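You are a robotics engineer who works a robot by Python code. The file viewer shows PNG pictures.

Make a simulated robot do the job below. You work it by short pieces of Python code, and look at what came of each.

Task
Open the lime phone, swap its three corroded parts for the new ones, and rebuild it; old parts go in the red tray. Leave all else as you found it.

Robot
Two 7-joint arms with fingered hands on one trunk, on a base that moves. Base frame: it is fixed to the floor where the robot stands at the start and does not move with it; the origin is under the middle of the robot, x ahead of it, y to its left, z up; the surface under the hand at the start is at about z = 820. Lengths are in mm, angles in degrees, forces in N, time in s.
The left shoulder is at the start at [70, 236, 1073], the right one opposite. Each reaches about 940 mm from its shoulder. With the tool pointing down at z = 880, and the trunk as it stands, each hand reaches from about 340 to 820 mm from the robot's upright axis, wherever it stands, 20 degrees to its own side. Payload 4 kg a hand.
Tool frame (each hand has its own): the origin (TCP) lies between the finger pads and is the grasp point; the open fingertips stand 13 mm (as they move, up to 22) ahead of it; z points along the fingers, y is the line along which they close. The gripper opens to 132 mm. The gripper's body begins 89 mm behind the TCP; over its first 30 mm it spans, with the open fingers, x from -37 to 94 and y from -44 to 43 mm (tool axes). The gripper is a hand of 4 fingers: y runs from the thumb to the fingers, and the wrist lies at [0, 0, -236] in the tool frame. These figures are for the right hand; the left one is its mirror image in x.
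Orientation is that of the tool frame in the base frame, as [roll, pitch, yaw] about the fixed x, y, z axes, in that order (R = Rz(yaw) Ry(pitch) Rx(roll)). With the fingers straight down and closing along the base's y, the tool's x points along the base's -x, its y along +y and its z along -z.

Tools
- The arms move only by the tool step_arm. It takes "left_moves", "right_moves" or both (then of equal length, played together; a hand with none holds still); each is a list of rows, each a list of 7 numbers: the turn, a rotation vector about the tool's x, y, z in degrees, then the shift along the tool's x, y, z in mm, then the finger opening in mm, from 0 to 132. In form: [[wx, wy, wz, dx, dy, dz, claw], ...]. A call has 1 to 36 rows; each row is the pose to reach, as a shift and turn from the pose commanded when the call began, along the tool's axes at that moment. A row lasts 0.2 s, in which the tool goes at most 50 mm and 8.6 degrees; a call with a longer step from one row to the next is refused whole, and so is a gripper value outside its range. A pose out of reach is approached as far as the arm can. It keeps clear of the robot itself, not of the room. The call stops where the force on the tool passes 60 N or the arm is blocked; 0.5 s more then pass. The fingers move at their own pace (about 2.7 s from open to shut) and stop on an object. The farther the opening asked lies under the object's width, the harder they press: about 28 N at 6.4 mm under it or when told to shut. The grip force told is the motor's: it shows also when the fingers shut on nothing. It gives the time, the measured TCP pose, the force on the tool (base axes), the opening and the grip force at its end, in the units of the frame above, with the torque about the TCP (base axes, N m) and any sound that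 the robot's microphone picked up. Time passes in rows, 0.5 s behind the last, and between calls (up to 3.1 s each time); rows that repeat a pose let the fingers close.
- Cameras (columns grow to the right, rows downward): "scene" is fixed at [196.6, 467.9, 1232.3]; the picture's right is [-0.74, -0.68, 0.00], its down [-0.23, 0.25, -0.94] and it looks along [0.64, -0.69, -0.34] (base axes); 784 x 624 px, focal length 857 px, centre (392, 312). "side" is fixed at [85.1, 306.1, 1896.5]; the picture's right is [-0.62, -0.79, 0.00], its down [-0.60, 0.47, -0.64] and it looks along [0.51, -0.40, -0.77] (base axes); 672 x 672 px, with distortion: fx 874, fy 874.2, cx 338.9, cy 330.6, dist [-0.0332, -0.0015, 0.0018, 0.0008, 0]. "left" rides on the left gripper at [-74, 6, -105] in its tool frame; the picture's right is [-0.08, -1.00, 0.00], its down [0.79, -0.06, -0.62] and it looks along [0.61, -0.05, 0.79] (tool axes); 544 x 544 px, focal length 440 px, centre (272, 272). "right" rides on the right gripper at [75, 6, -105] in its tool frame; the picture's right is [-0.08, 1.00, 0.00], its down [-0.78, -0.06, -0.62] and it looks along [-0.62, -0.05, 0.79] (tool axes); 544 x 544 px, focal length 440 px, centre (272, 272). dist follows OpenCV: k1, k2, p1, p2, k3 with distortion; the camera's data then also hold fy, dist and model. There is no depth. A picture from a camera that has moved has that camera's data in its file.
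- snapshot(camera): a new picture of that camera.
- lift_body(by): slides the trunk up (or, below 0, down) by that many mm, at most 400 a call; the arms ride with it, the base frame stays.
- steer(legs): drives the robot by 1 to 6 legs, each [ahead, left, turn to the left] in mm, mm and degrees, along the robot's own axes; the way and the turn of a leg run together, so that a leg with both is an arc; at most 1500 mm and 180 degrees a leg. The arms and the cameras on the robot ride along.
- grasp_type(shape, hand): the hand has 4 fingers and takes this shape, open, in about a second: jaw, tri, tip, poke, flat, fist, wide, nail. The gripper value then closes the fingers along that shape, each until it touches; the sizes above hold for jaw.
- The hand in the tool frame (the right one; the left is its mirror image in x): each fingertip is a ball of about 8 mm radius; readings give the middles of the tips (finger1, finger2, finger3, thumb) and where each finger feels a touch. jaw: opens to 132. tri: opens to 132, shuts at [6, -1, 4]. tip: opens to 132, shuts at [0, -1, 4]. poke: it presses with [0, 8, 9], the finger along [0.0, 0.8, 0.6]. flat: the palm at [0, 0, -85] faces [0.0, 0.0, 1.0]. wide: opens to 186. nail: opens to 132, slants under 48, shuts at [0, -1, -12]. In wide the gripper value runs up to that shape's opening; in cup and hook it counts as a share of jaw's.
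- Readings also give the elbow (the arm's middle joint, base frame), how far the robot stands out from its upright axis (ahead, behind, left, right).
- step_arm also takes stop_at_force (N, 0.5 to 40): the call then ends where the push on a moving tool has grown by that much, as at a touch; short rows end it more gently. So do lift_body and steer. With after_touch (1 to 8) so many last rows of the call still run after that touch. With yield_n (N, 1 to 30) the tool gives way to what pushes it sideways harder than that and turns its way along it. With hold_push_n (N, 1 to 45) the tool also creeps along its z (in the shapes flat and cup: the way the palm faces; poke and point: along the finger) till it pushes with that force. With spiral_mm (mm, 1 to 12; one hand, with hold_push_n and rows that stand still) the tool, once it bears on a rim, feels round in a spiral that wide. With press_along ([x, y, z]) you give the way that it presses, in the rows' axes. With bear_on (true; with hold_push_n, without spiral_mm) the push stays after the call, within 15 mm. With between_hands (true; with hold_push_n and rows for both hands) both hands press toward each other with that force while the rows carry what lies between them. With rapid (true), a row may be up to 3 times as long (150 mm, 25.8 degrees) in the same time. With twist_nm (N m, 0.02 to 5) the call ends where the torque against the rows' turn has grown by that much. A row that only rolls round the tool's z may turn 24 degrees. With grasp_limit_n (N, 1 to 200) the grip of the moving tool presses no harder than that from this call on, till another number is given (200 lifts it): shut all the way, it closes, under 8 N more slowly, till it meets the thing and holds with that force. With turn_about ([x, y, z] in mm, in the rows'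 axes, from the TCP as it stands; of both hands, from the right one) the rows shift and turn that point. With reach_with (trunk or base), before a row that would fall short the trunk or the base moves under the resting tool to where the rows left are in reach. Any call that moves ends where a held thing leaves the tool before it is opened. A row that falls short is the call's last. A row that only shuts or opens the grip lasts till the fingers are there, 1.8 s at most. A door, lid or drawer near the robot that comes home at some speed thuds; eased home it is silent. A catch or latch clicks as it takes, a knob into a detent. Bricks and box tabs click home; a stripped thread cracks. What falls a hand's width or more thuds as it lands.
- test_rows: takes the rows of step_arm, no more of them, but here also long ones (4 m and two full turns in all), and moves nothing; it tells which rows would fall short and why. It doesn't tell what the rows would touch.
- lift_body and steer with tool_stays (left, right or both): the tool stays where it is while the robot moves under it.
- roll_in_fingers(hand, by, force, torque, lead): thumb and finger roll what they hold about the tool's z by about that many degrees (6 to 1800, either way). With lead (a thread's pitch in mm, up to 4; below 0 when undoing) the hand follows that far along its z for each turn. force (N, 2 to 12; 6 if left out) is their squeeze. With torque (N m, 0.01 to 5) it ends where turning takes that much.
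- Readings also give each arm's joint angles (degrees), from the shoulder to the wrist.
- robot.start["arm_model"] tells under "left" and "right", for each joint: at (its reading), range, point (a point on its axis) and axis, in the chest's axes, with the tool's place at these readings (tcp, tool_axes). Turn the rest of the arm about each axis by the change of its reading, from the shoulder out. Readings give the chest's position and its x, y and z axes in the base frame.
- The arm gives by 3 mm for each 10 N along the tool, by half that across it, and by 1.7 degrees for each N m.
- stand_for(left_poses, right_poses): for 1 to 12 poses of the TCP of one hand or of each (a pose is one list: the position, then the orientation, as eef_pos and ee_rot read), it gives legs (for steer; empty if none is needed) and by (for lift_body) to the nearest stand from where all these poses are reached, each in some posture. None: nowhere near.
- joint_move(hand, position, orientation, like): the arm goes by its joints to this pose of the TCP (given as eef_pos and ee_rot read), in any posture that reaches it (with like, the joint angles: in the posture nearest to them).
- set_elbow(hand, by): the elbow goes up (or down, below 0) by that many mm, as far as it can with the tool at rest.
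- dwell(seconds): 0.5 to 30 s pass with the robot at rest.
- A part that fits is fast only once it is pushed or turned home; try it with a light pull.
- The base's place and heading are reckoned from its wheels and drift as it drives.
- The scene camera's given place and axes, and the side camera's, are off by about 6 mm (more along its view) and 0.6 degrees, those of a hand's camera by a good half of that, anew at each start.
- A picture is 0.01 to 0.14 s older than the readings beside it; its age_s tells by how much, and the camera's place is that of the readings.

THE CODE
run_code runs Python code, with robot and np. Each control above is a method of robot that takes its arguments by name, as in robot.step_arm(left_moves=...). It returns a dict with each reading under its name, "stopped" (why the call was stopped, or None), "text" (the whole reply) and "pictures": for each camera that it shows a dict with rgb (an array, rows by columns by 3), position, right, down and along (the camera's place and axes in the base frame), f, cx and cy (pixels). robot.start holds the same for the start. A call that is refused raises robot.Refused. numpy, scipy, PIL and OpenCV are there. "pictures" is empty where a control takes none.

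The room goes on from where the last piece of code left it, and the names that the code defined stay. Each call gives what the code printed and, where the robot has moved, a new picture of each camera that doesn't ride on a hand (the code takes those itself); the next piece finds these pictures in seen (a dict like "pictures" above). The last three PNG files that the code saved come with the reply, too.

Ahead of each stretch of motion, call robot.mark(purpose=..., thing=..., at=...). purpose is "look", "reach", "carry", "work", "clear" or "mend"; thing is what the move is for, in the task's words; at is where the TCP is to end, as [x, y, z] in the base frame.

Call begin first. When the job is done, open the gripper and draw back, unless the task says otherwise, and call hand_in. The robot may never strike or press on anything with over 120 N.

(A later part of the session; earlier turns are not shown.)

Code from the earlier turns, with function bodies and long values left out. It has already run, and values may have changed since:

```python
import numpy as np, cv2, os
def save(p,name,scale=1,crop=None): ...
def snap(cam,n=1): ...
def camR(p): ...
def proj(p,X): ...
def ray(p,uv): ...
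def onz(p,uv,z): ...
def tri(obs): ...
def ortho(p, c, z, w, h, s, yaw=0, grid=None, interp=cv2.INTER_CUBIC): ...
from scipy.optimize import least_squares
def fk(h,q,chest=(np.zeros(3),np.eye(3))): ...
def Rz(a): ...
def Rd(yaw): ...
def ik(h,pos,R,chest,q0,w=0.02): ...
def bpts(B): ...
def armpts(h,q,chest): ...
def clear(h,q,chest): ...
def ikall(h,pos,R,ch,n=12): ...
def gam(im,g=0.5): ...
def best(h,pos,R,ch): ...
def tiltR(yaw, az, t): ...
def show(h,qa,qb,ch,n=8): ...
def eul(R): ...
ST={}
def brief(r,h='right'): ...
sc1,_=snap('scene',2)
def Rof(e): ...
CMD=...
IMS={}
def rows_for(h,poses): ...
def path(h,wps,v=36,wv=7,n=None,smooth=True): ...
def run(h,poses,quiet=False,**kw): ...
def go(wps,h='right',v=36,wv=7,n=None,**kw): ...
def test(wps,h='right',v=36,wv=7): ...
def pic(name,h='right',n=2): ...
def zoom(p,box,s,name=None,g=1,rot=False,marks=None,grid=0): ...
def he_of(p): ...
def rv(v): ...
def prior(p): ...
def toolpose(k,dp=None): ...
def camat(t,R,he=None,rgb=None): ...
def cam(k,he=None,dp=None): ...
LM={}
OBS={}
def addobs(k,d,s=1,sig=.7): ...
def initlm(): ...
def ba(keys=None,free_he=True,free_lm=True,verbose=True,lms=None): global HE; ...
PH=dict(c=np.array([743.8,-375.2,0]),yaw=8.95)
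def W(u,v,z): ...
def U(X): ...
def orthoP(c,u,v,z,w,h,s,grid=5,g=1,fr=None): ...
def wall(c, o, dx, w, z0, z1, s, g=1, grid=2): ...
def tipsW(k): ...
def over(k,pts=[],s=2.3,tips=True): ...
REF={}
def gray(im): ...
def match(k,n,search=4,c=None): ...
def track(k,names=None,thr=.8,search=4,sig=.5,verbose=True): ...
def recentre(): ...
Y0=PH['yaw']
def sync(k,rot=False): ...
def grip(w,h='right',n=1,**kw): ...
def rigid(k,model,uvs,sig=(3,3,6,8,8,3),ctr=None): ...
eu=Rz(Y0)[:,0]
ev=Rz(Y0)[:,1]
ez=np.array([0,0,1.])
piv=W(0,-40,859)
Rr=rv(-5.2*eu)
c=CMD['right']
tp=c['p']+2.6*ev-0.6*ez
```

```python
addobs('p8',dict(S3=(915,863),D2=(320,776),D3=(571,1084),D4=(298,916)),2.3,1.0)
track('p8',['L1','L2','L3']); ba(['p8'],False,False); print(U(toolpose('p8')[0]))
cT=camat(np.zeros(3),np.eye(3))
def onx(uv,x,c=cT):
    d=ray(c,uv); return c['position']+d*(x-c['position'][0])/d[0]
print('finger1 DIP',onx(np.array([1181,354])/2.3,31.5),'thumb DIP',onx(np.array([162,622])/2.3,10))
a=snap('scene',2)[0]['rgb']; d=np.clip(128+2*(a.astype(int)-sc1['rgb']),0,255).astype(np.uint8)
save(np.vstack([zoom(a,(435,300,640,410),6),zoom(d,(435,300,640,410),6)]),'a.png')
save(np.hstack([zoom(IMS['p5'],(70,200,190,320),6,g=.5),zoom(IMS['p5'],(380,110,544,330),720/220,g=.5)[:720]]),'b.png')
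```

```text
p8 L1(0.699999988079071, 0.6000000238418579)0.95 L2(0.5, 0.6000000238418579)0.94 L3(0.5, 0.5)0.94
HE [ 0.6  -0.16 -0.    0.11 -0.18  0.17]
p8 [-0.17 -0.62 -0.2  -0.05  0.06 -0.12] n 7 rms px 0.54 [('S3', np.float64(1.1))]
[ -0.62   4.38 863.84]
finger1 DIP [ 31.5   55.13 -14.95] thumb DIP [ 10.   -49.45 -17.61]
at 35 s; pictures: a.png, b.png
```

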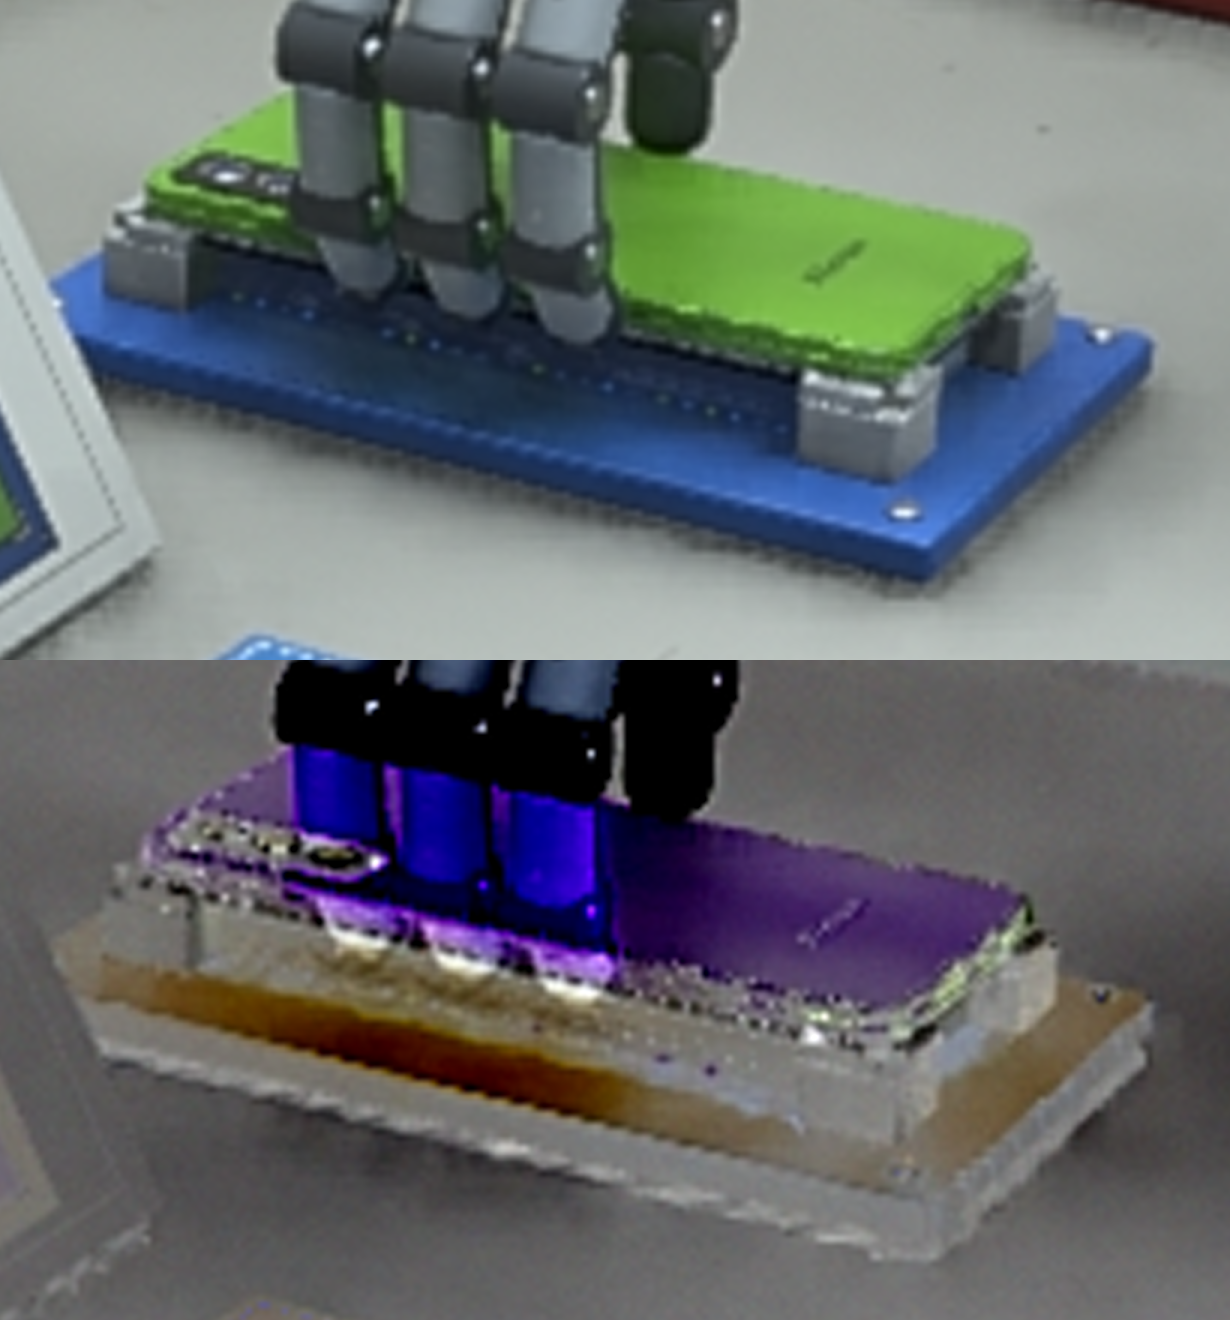

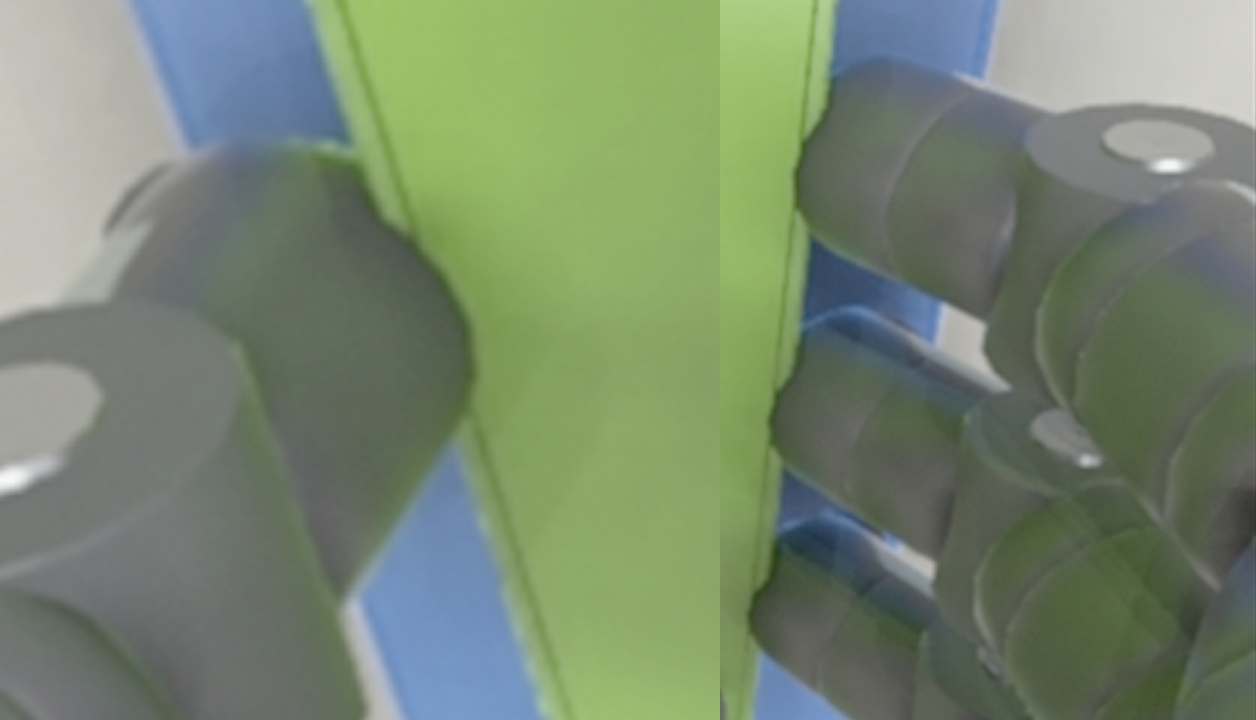

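```python
sync('p8')
robot.mark(purpose='mend',thing='back cover of the lime phone',at=W(0,0,858.8).tolist())
c=CMD['right']
r=go([(c['p']+[0,0,0.5],None,86)],n=2,quiet=True)
r=go([(W(0,0,858.8),Rd(Y0),84)],n=4)
p=pic('p9')
REF.update(D3=('p4',6),D4=('p4',6),S3=('p4',5.5),S4=('p4',4.5),T=('p4',9),D2=('p4',6),L1=('p4',6),L2=('p4',6),L3=('p4',6))
track('p9',thr=.75); ba(['p9'],False,False); print(U(toolpose('p9')[0]),[U(x) for x in tipsW('p9')])
save(over('p9',list(LM.values())),'a.png')
```

```text
sync [-0.93 -0.81  0.47] [-0.06  0.1  -0.22]
t 37.5 stop None pos [745.6, -374.7, 858.3] rot [-179.9, 0.0, -171.4] F [-0.3, -0.2, 0.4] M [0.02, -0.01, -0.01] w 84.9 g 0.0
   err [ 1.8  1.2 -0.5] [-0.1 -0.  -0.2] q [94.0, 56.0, -114.0, 93.0, -70.0, 1.0, 44.0] clr 99
   >> right joints allow a turn about the tool's z of: [130.0, -220.0]
p9 L1(0.6000000238418579, 0.8999999761581421)0.99 L2(0.5, 0.8999999761581421)0.98 L3(0.5, 0.8999999761581421)0.99 T(-0.4000000059604645, 0.5)1.00 S3(0.699999988079071, 1.399999976158142)0.97 S4(1.0, 0.5)0.98 D2(0.8999999761581421, 0.5)0.98 D3(0.6000000238418579, 1.0)0.99 D4(1.0, 0.4000000059604645)0.95
HE [ 0.6  -0.16 -0.    0.11 -0.18  0.17]
p9 [ 0.64 -0.57 -0.92 -0.   -0.01 -0.13] n 9 rms px 0.48 [('S3', np.float64(1.0))]
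[  1.54  -0.23 857.63] [array([-20.76,  50.16, 852.78]), array([  2.04,  49.56, 852.29]), array([ 24.64,  49.27, 852.69]), array([  0.73, -52.33, 853.38])]
at 38 s; pictures: scene, side, a.png
```

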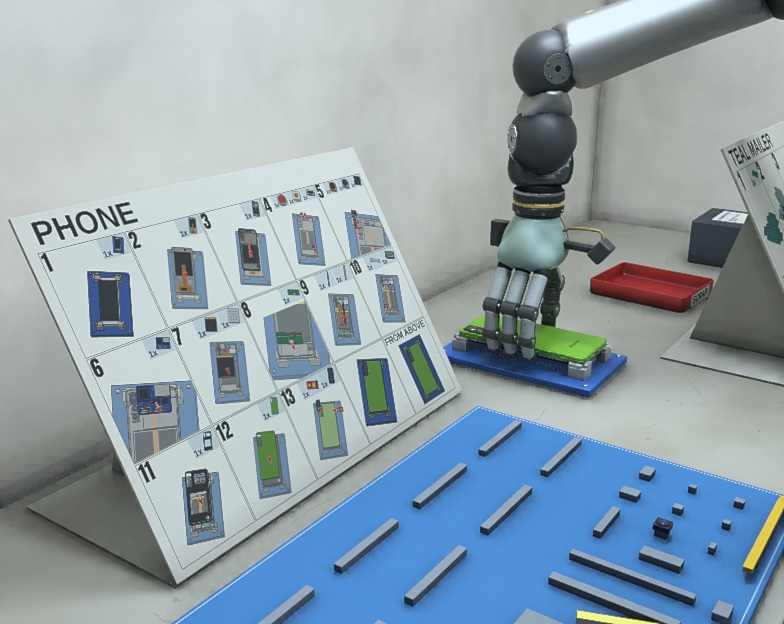

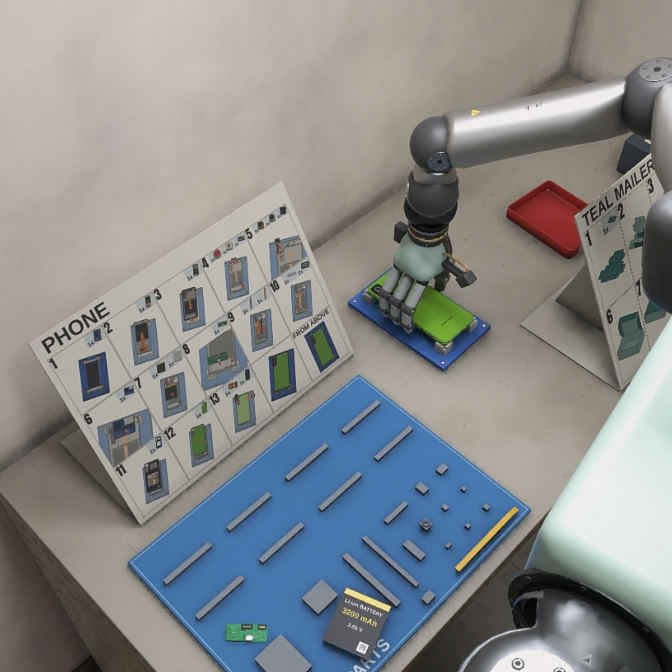

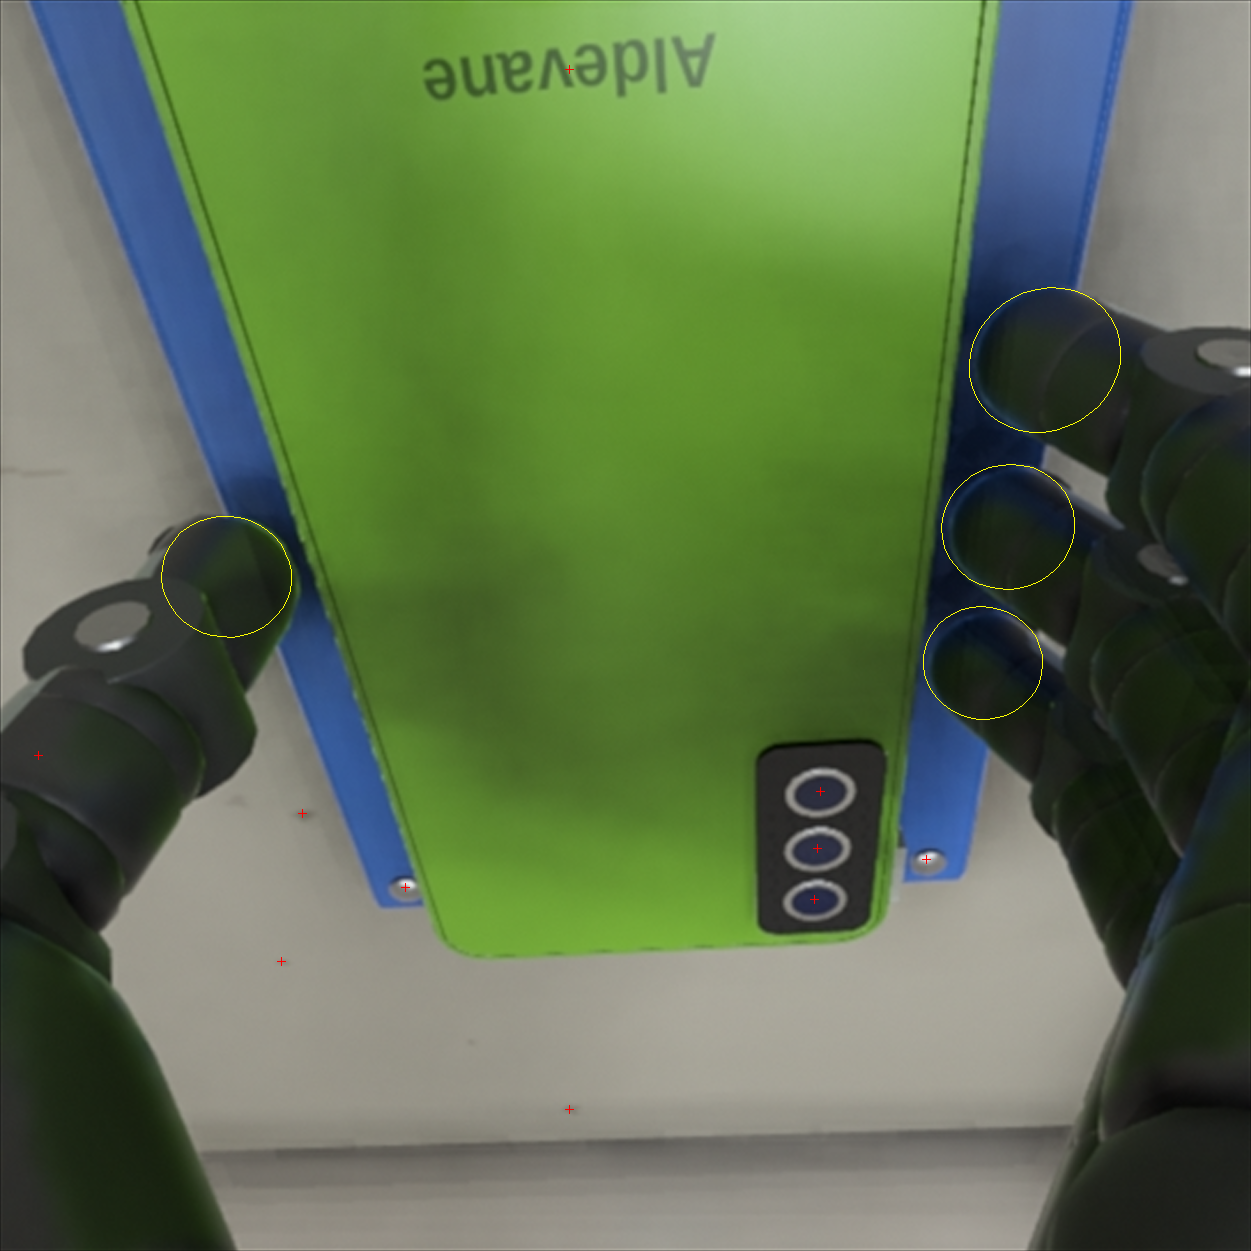

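```python
sync('p9')
def short(r,h='right'):
    t=[ln for ln in r['text'].split('\n') if ln.startswith((h+'_touch',h+'_mean')) or 'sound' in ln or 'heard' in ln]
    print('U',U(r[h+'_eef_pos']).round(1),'F',r[h+'_contact_force'],'M',r[h+'_moment'],'w',r[h+'_width'],'g',r[h+'_gripper_force'],r['stopped'],t)
robot.mark(purpose='reach',thing='back cover of the lime phone',at=W(1.5,0,859).tolist())
r=run('right',[(W(1.5,0,859),Rd(Y0),80)],quiet=True)
r=grip(60,n=3,grasp_limit_n=7)
p=pic('p10'); track('p10',thr=.75); ba(['p10'],False,False); print(U(toolpose('p10')[0]),[U(x) for x in tipsW('p10')])
save(over('p10',list(LM.values())),'a.png')
```

```text
sync [ 1.55  0.01 -1.17] [-0.05 -0.01 -0.23]
t 39.3 stop None pos [745.7, -376.8, 858.6] rot [-179.9, 0.0, -171.4] F [0.0, 1.2, -0.7] M [-0.01, 0.02, 0.01] w 73.9 g 7.0
   err [ 0.4 -1.2 -0.4] [-0.1 -0.  -0.2] q [94.0, 57.0, -114.0, 93.0, -70.0, 1.0, 44.0] clr 99
   >> left_mean force: [-0.23, 0.14, 0.23]
   >> right_mean force: [-0.28, 1.37, -0.01]
   >> right_touch: [[23.1, 38.1, 5.2], [-0.4, 37.5, 5.1], [-23.1, 38.5, 5.4], [-0.2, -38.5, 4.2]]
   >> right joints allow a turn about the tool's z of: [130.0, -220.0]
   tips [[22.9, 45.0, 4.6], [-0.7, 44.5, 4.7], [-22.7, 44.7, 5.7], [0.2, -47.5, 4.6]]
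p10 L1(0.0, -0.8999999761581421)1.00 L2(0.0, -0.800000011920929)1.00 L3(0.10000000149011612, -0.800000011920929)1.00 T(0.20000000298023224, -1.0)0.99 S3(0.10000000149011612, -0.5)0.97 S4(0.5, -0.800000011920929)0.98 D2(0.5, -0.699999988079071)0.99 D3(-0.6000000238418579, -0.4000000059604645)0.99 D4(0.20000000298023224, -0.699999988079071)0.96
HE [ 0.6  -0.16 -0.    0.11 -0.18  0.17]
p10 [-0.26  0.85 -0.08  0.05 -0.05 -0.1 ] n 9 rms px 0.47 [('S3', np.float64(1.2))]
[  1.5    0.27 858.72] [array([-21.23,  45.35, 854.09]), array([  2.36,  44.77, 854.02]), array([ 24.36,  44.89, 853.04]), array([  1.14, -47.23, 854.12])]
at 39 s; pictures: scene, side, a.png
```

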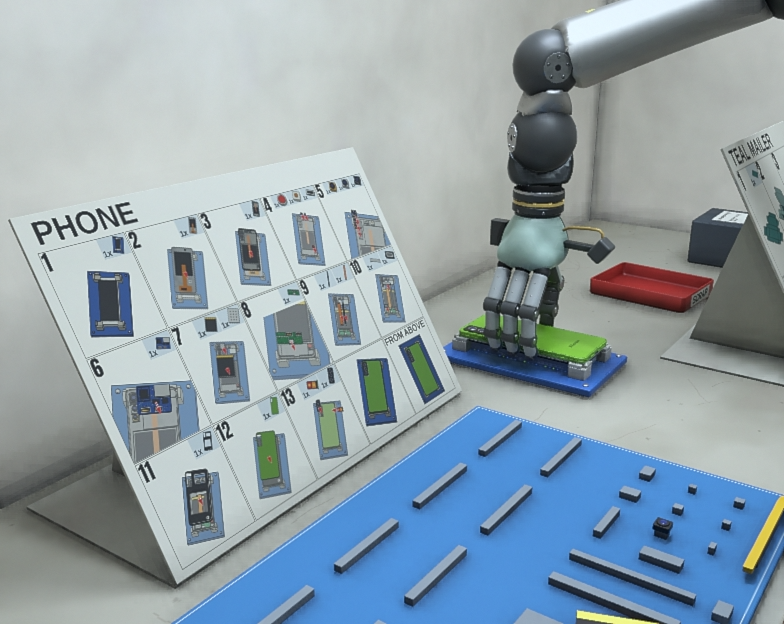

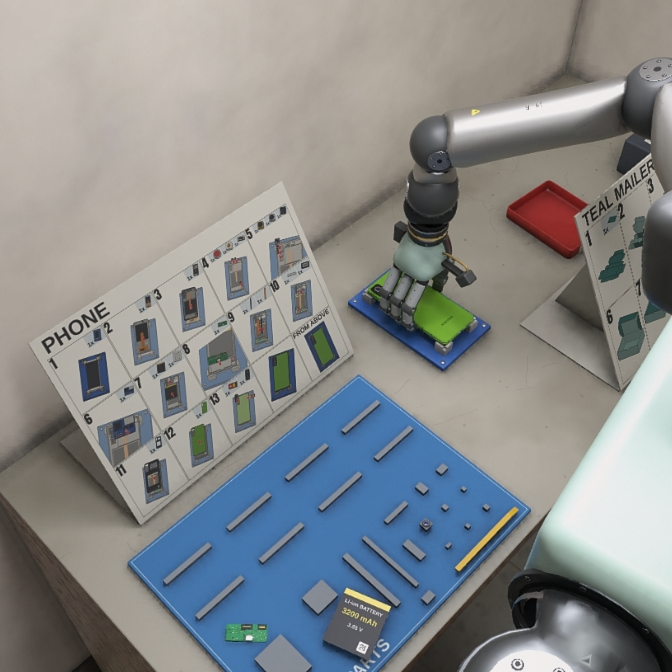

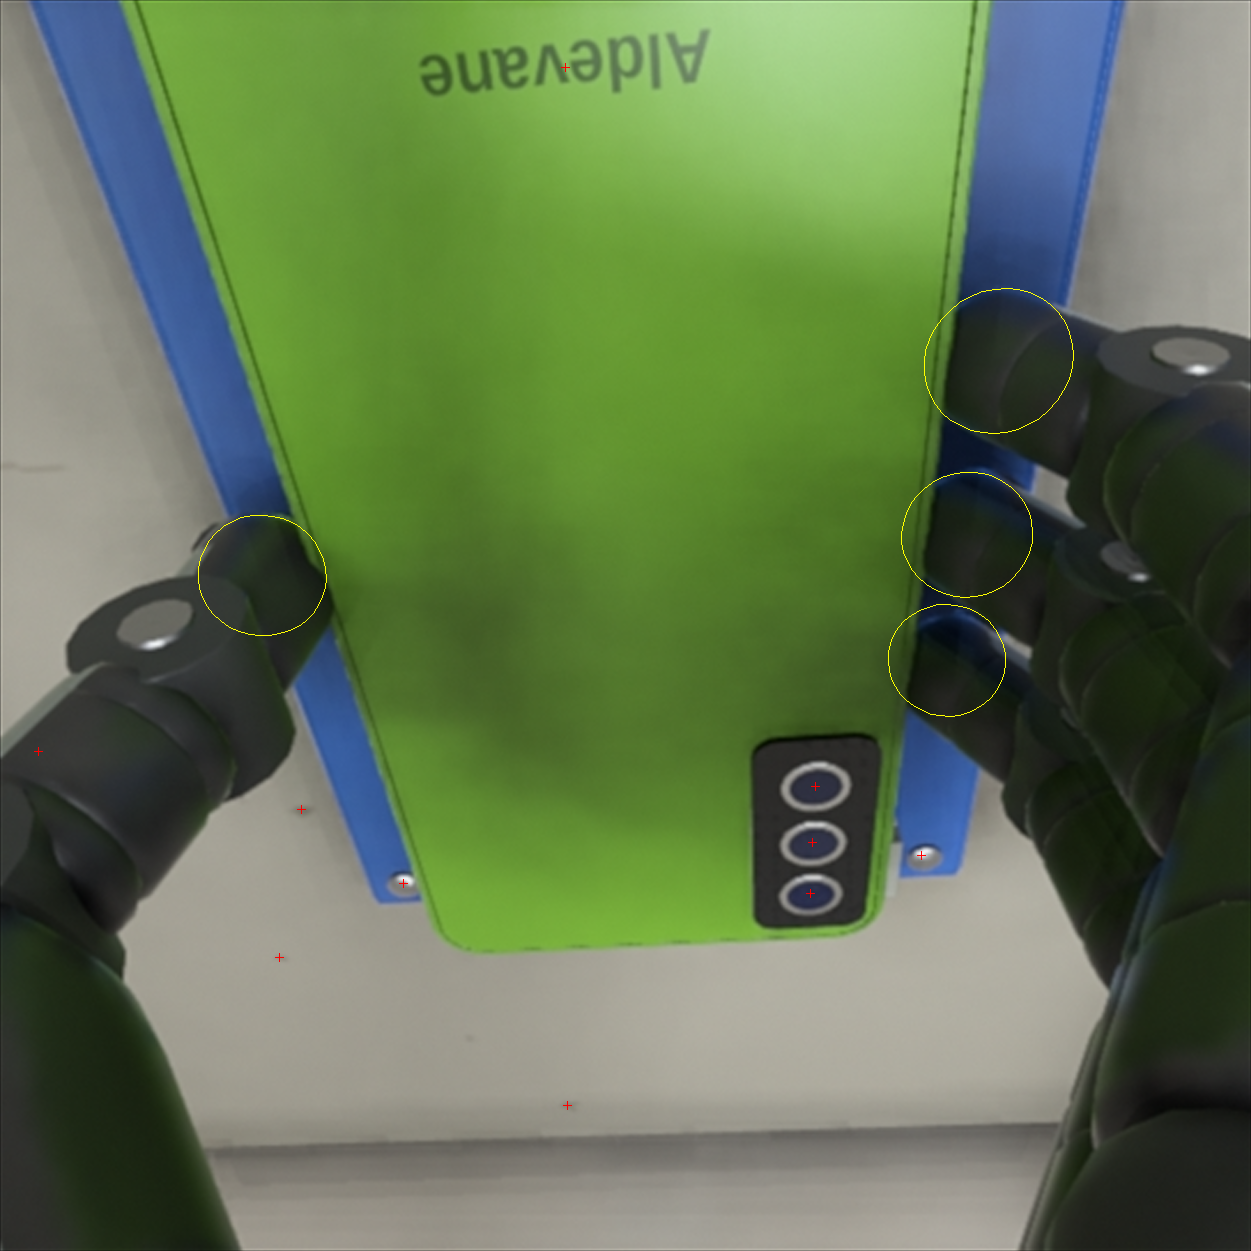

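```python
robot.mark(purpose='work',thing='back cover of the lime phone',at=W(1.5,0,862).tolist())
ims=[]
for i in range(4):
    c=CMD['right']; tp=c['p']+[0,0,0.8]
    r=run('right',[(tp,c['R'],60)]*2,quiet=True); short(r)
    k='q%d'%i; pic(k,n=1); track(k,['S3','S4','D2','D3','D4'],verbose=False); ba([k],False,False,verbose=False)
    ms=[match(k,n) for n in('L1','L2','L3','T')]
    print('  tool',U(toolpose(k)[0]),[None if m is None else np.round(m[2],1).tolist() for m in ms])
    ims.append(zoom(snap('scene')[0],(445,315,625,385),6))
    if ms[3] is not None and ms[3][2][0]+ms[0][2][0]>1.8: break
save(np.vstack(ims),'a.png')
```

```text
U [  1.5  -1.3 858.7] F [0.7, 1.8, -0.4] M [-0.01, 0.0, 0.03] w 73.9 g 7.2 None ['right_touch: [[22.9, 38.0, 4.8], [0.0, 38.0, 5.0], [-22.9, 38.5, 4.7], [0.2, -38.6, 4.3]]']
  tool [  1.31  -0.08 858.74] [[-0.20000000298023224, -0.30000001192092896], [-0.20000000298023224, -0.30000001192092896], [-0.20000000298023224, -0.30000001192092896], [-0.10000000149011612, -0.4000000059604645]]
U [  1.   -0.3 861.2] F [1.4, 2.5, -3.0] M [0.01, 0.04, 0.03] w 74.1 g 6.7 None ['right_touch: [[22.6, 38.6, 4.9], [0.8, 38.5, 6.2], [-23.0, 37.7, 5.1], [0.2, -38.5, 3.3]]']
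  tool [  0.95   0.2  859.9 ] [[1.100000023841858, -0.0], [0.800000011920929, -0.0], [0.699999988079071, -0.0], [-0.30000001192092896, -0.30000001192092896]]
U [  1.   -0.3 861.3] F [2.0, 2.0, -1.3] M [0.03, 0.0, -0.01] w 74.1 g 7.1 None ['right_touch: [[22.5, 37.3, 5.6], [-0.1, 37.3, 5.9], [-23.0, 38.2, 4.7], [-0.6, -39.6, 4.1]]']
  tool [  0.91   0.25 860.21] [[1.399999976158142, 0.0], [1.2000000476837158, 0.0], [1.100000023841858, 0.0], [-0.30000001192092896, -0.30000001192092896]]
U [  0.3   0.2 861.4] F [1.3, 0.5, -2.3] M [0.02, -0.04, -0.03] w 74.1 g 7.2 None ['right_touch: [[23.0, 37.5, 5.5], [-0.4, 37.6, 6.3], [-23.4, 37.8, 5.0], [0.4, -39.4, 4.5]]']
  tool [  0.95   0.04 861.62] [None, None, [3.5, -0.10000000149011612], [-0.20000000298023224, -0.30000001192092896]]
Traceback (most recent call last):
  File "code31", line 11, in <module>
    if ms[3] is not None and ms[3][2][0]+ms[0][2][0]>1.8: break
                                         ~~~~~^^^
TypeError: 'NoneType' object is not subscriptable
at 42 s; pictures: scene, side
```

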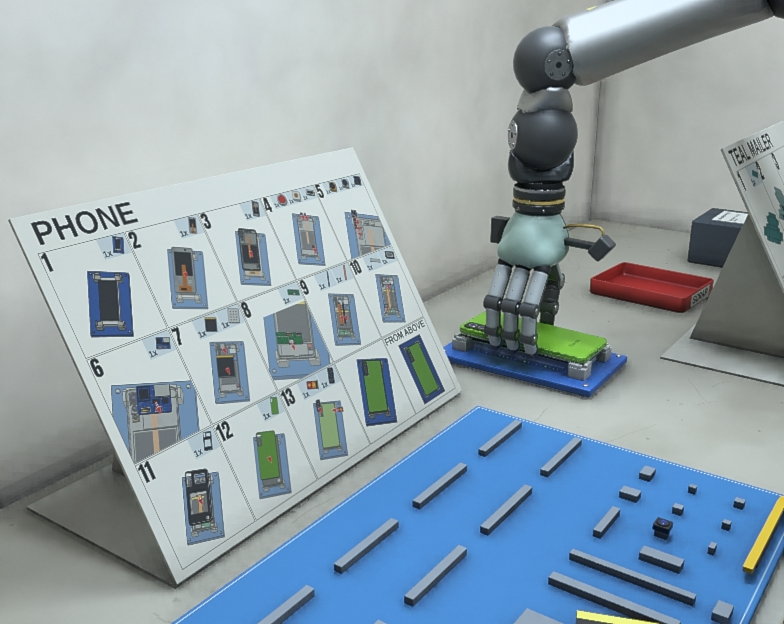

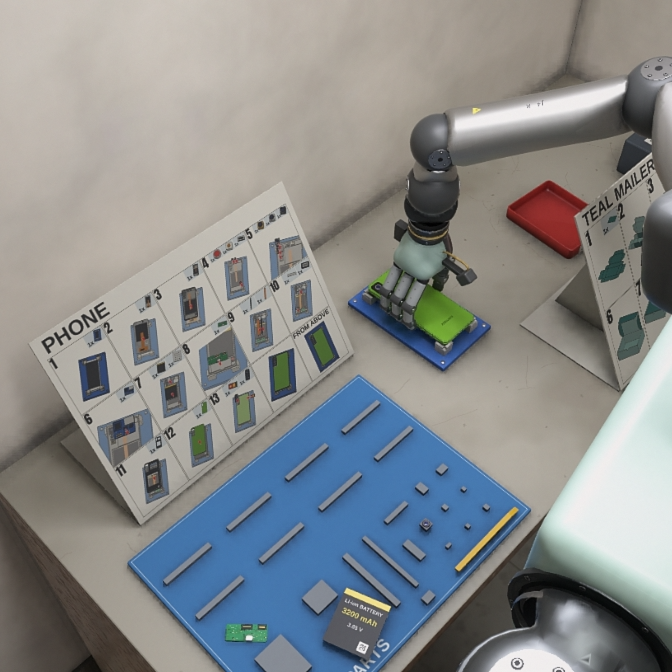

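```python
a=snap('scene',4)[0]
save(np.vstack([zoom(sc1,(445,305,625,385),8),zoom(a,(445,305,625,385),8)]),'a.png')
save(over('q3',list(LM.values())),'b.png')
```

```text
at 42 s; pictures: a.png, b.png
```

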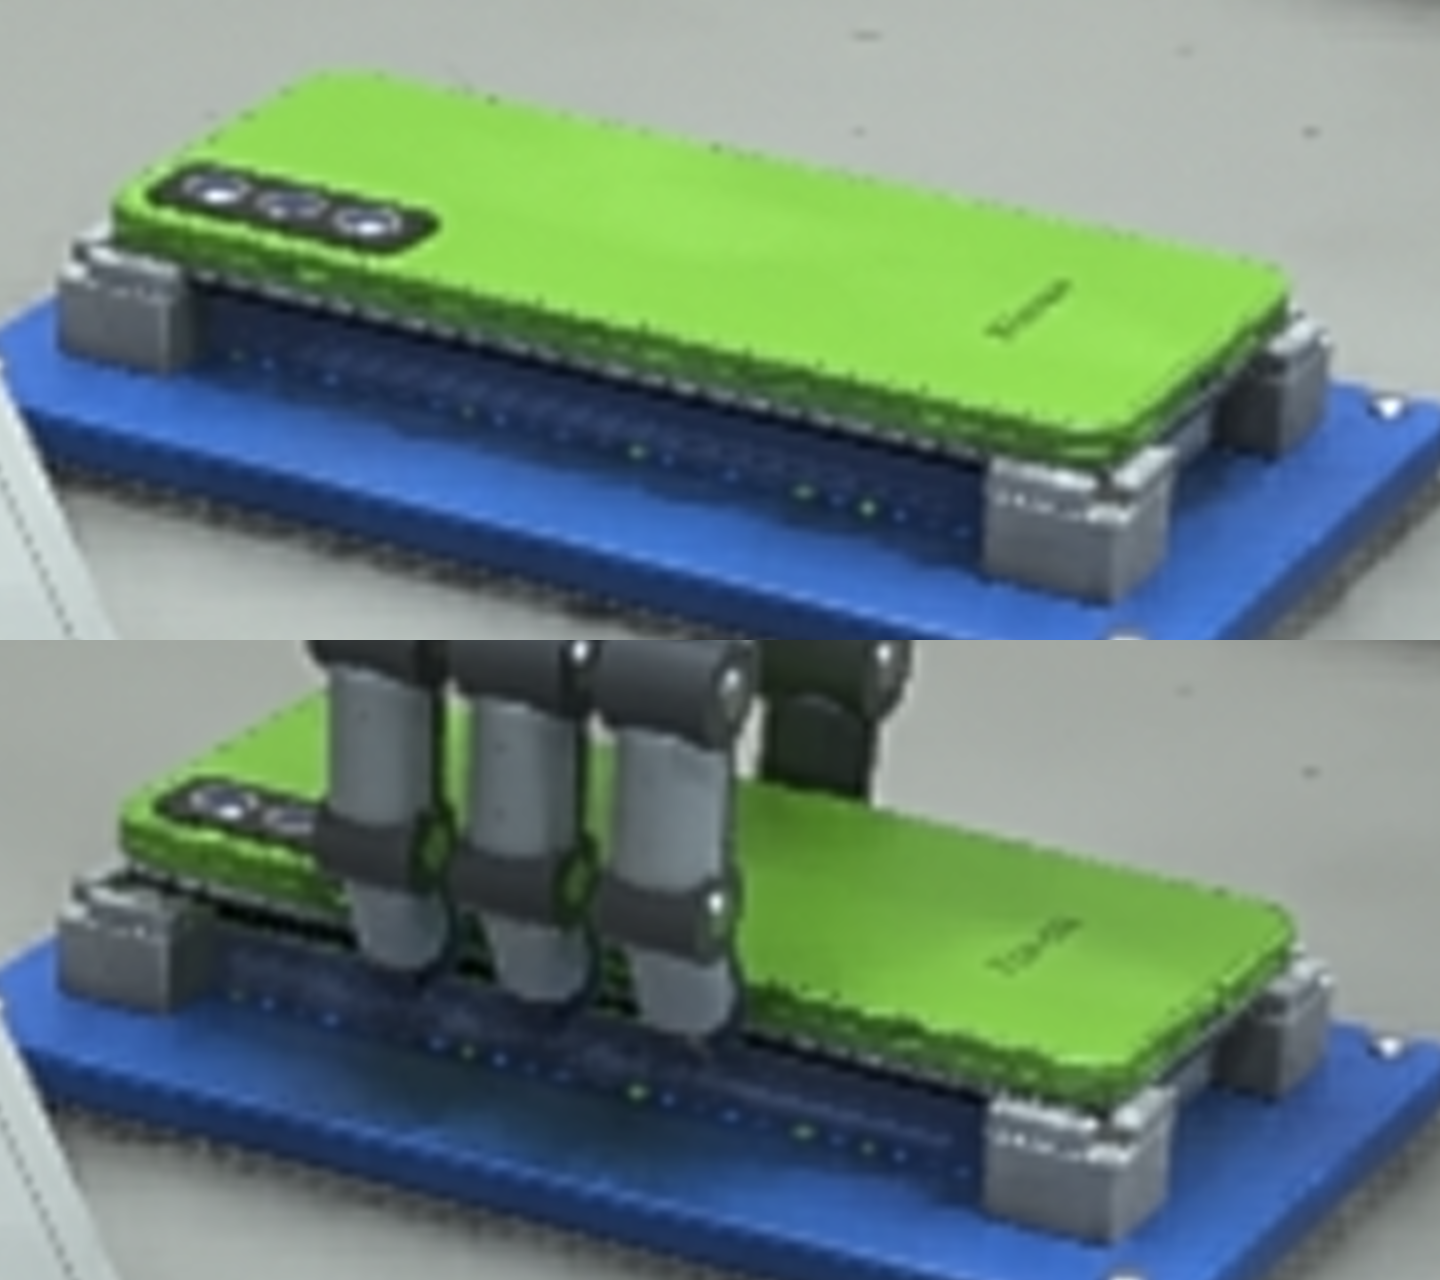

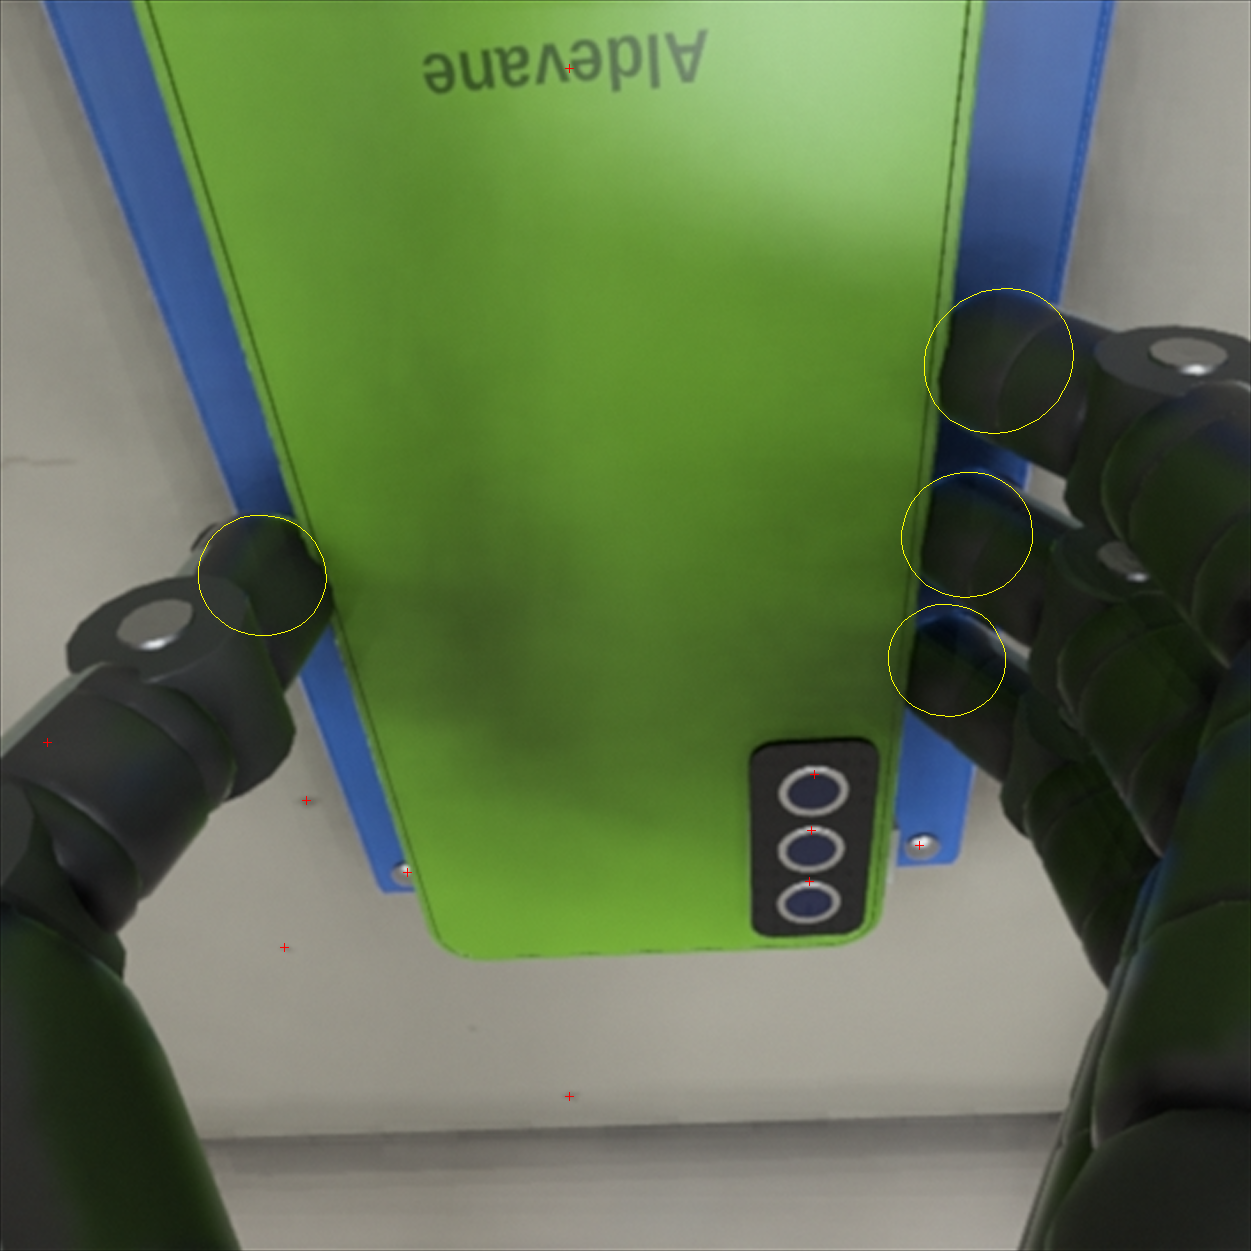

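```python
sync('q3')
robot.mark(purpose='work',thing='lime phone, pressed into its jig',at=W(1.3,0,871).tolist())
r=run('right',path('right',[(W(1.3,0,858.3),None,60)],n=3),quiet=True); short(r)
r=go([(W(1.3,0,858.3),None,84)],n=1,quiet=True)
r=go([(W(1,0,876),None,84),(W(0,0,877),None,45)],v=9,quiet=True)
r=grip(45,n=1)
r=go([(W(0,0,861),None,45)],n=10,stop_at_force=22)
p=pic('p11'); track('p11',thr=.75); ba(['p11'],False,False); print(U(toolpose('p11')[0]),[U(x) for x in tipsW('p11')])
save(over('p11',list(LM.values())),'a.png')
```

```text
sync [-0.55 -0.05 -0.58] [-0.01 -0.09 -0.21]
U [  1.4   1.  857.2] F [0.7, 1.9, -0.4] M [-0.01, -0.05, 0.01] w 74.0 g 7.4 None ['right_touch: [[22.8, 38.3, 5.2], [0.1, 37.8, 5.7], [-22.5, 38.2, 5.0], [-0.1, -38.9, 3.9]]']
t 45.8 stop None pos [743.2, -375.8, 876.2] rot [-179.9, 0.0, -171.4] F [-0.1, 0.5, 0.2] M [0.02, 0.0, 0.01] w 45.1 g 0.1
   err [-0.6  0.1 -0.8] [-0.1 -0.  -0.2] q [96.0, 57.0, -113.0, 94.0, -72.0, 2.0, 45.0] clr 109
   >> left_mean force: [-0.22, -0.05, 0.37]
   >> right_mean force: [-0.13, 0.09, 0.28]
   >> right joints allow a turn about the tool's z of: [130.0, -220.0]
   tips [[22.3, 29.5, 4.6], [0.1, 29.7, 4.7], [-22.4, 30.3, 5.2], [0.2, -33.6, 2.7]]
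t 48.6 stop stopped in row 10 (right hand): the force on the tool changed by as much as was asked; the commanded pose now lies on the row's line, as far along as the tool got pos [744.3, -374.1, 873.3] rot [179.8, 0.3, -171.3] F [1.7, -0.3, 3.2] M [0.01, 0.04, -0.04] w 44.0 g 0.1
   err [ 0.5  1.8 12.3] [ 0.2 -0.3 -0.1] q [95.0, 57.0, -112.0, 94.0, -72.0, 2.0, 44.0] clr 106
   >> right_touch: [[24.3, 31.0, 15.1], [1.8, 31.4, 14.9], -, [5.8, -34.9, 15.1]]
   >> right joints allow a turn about the tool's z of: [130.0, -220.0]
   >> stopped in row 10 (right hand): the force on the tool changed by as much as was asked; the commanded pose now lies on the row's line, as far along as the tool got
p11 L1(0.5, 1.100000023841858)0.99 L2(0.30000001192092896, 1.0)0.98 L3(0.30000001192092896, 0.800000011920929)0.81 T(0.699999988079071, -3.299999952316284)0.96 S4(1.100000023841858, -0.10000000149011612)0.96 D3(0.699999988079071, 0.6000000238418579)0.99 D4(1.100000023841858, -0.30000001192092896)0.95
HE [ 0.6  -0.16 -0.    0.11 -0.18  0.17]
p11 [-0.61 -0.01 -0.25  0.23 -0.07 -0.38] n 7 rms px 4.65 [('L1', np.float64(2.1)), ('L2', np.float64(2.3)), ('L3', np.float64(2.0)), ('T', np.float64(11.6)), ('S4', np.float64(1.3)), ('D4', np.float64(1.5))]
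[  0.18   1.74 873.05] [array([-23.25,  33.76, 867.12]), array([  0.74,  32.07, 867.42]), array([ 22.74,  33.3 , 868.73]), array([ -0.44, -30.03, 868.87])]
at 49 s; pictures: scene, side, a.png
```

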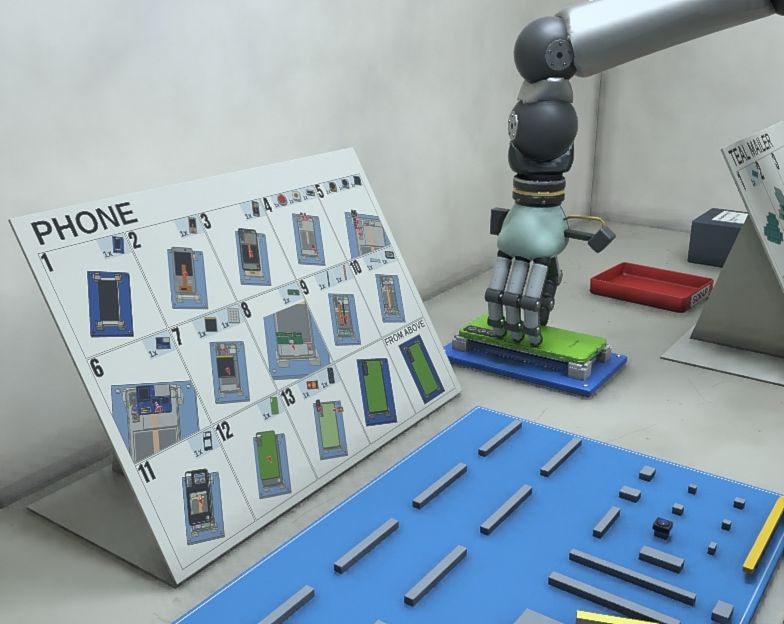

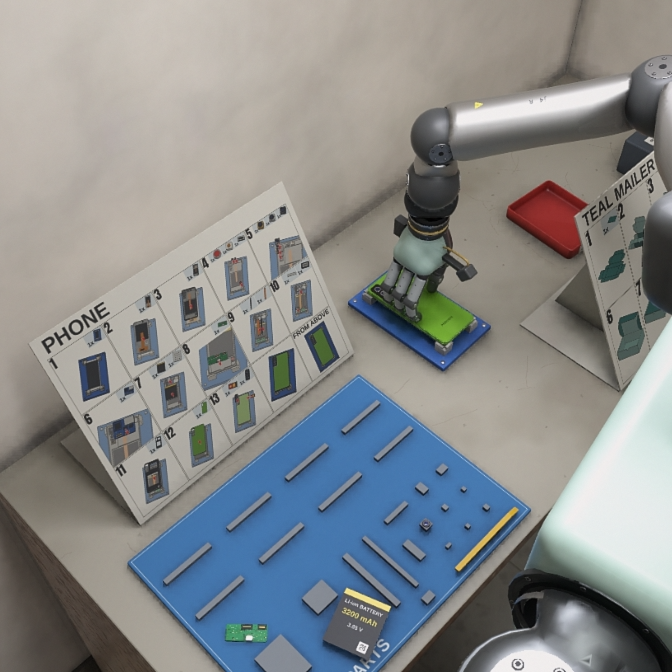

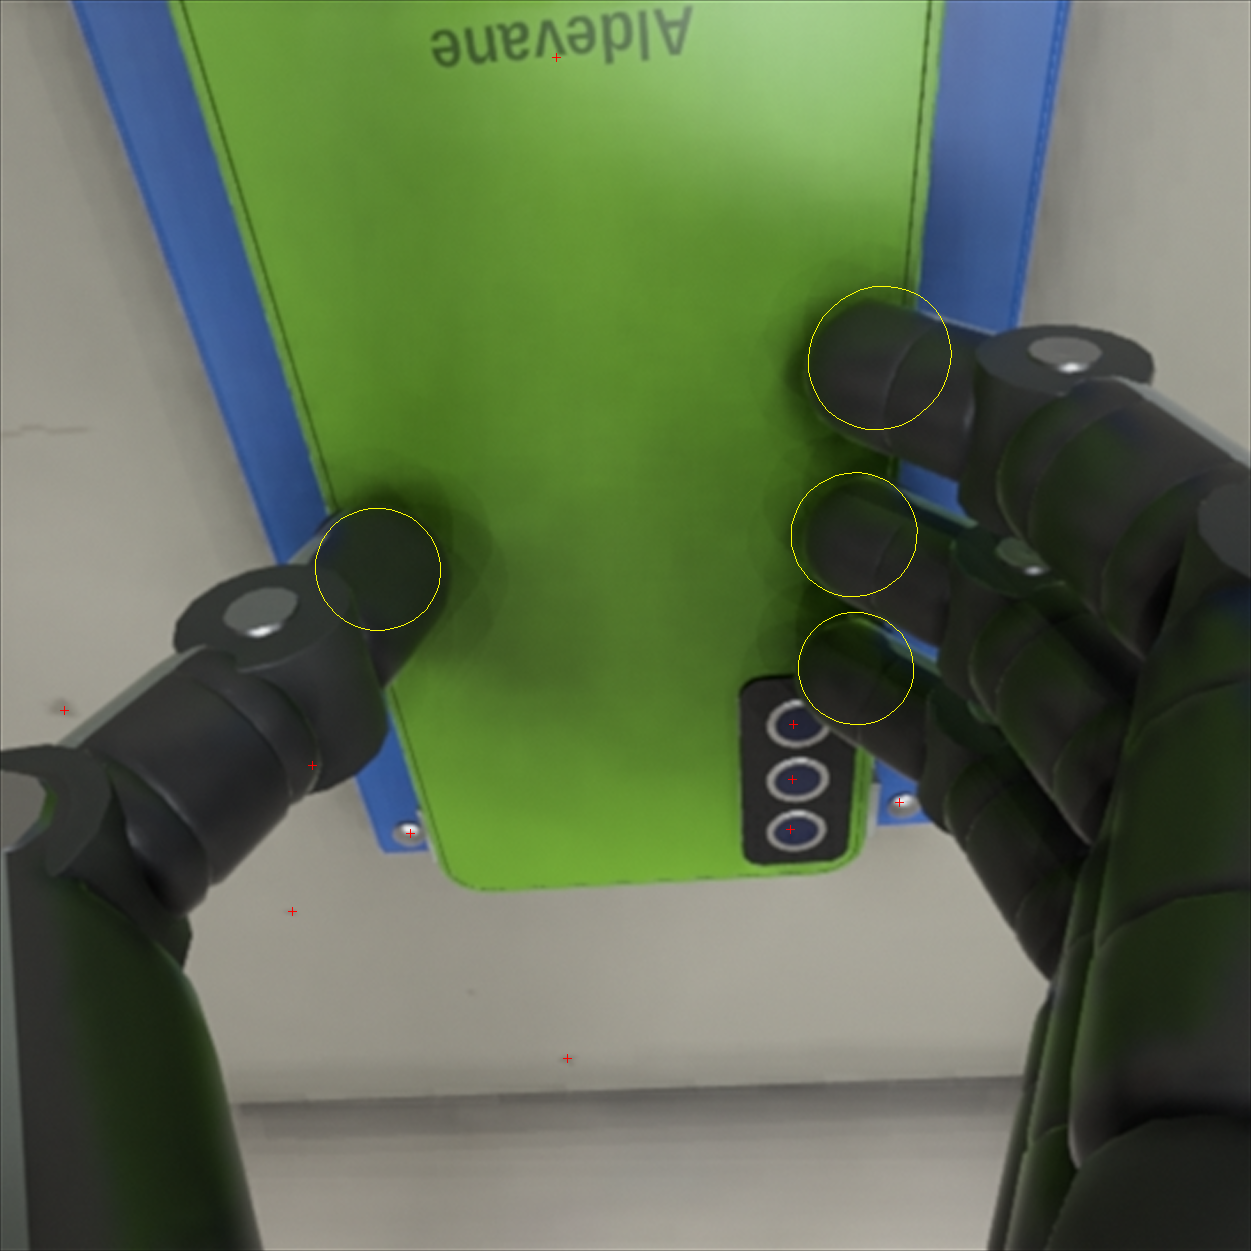

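```python
del OBS[('p11','T')]; addobs('p11',dict(T=(561,36),D1=(64,708),S3=(903,804)),2.3,1.0)
ba(['p11'],False,False); print(U(toolpose('p11')[0]),[U(x) for x in tipsW('p11')])
a=snap('scene',4)[0]
save(np.vstack([zoom(sc1,(445,305,625,385),8),zoom(a,(445,305,625,385),8)]),'a.png')
print(r['text'])
```

```text
HE [ 0.6  -0.16 -0.    0.11 -0.18  0.17]
p11 [ 1.27 -0.42 -1.48  0.05 -0.   -0.12] n 9 rms px 0.96 [('T', np.float64(1.6)), ('D1', np.float64(1.8))]
[  1.98   1.06 871.82] [array([-21.6 ,  32.94, 865.84]), array([  2.39,  31.37, 866.1 ]), array([ 24.39,  32.7 , 867.37]), array([  1.49, -30.73, 867.74])]
t: 48.6
left_eef_pos: [131.9, 384.2, 899.7]
left_ee_rot: [180.0, 0.0, -43.2]
left_contact_force: [0.0, -0.1, -0.2]
left_moment: [0.04, -0.01, 0.02]
left_width: 131.8
left_gripper_force: 0.0
left_shape: jaw
left_fingertips: [[-23.5, 74.2, 5.8], [-0.7, 73.8, 5.4], [22.4, 74.1, 4.8], [0.0, -75.8, 4.6]]
left_joint angles: [76.7, 128.3, -97.1, 134.3, -71.7, -6.1, -55.4]
left_elbow: [-125.9, 314.7, 1304.3]
right_eef_pos: [744.3, -374.1, 873.3]
right_ee_rot: [179.8, 0.3, -171.3]
right_contact_force: [1.7, -0.3, 3.2]
right_moment: [0.01, 0.04, -0.04]
right_width: 44.0
right_gripper_force: 0.1
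right_shape: jaw
right_fingertips: [[23.7, 31.8, 6.0], [-0.3, 30.3, 5.8], [-22.3, 31.7, 4.6], [0.4, -31.8, 4.0]]
right_touch: [[24.3, 31.0, 15.1], [1.8, 31.4, 14.9], -, [5.8, -34.9, 15.1]]
right_joint angles: [95.2, 57.2, -112.3, 93.8, -71.6, 1.5, 44.3]
right_elbow: [551.6, -564.4, 1272.9]
right joints allow a turn about the tool's z of: [130.0, -220.0]
trunk travel left (down, up): [-745.0, 195.0]
robot x, y, heading: [136.7, -155.1, 16.5]
stands out: [575.0, 288.0, 609.0, 589.0]
chest position: [137.6, -156.2, 1265.2]
chest axes: [[0.9585, 0.2851, -0.0015], [-0.2851, 0.9585, -0.0005], [0.0013, 0.0009, 1.0]]
stopped in row 10 (right hand): the force on the tool changed by as much as was asked; the commanded pose now lies on the row's line, as far along as the tool got
at 49 s; pictures: a.png
```

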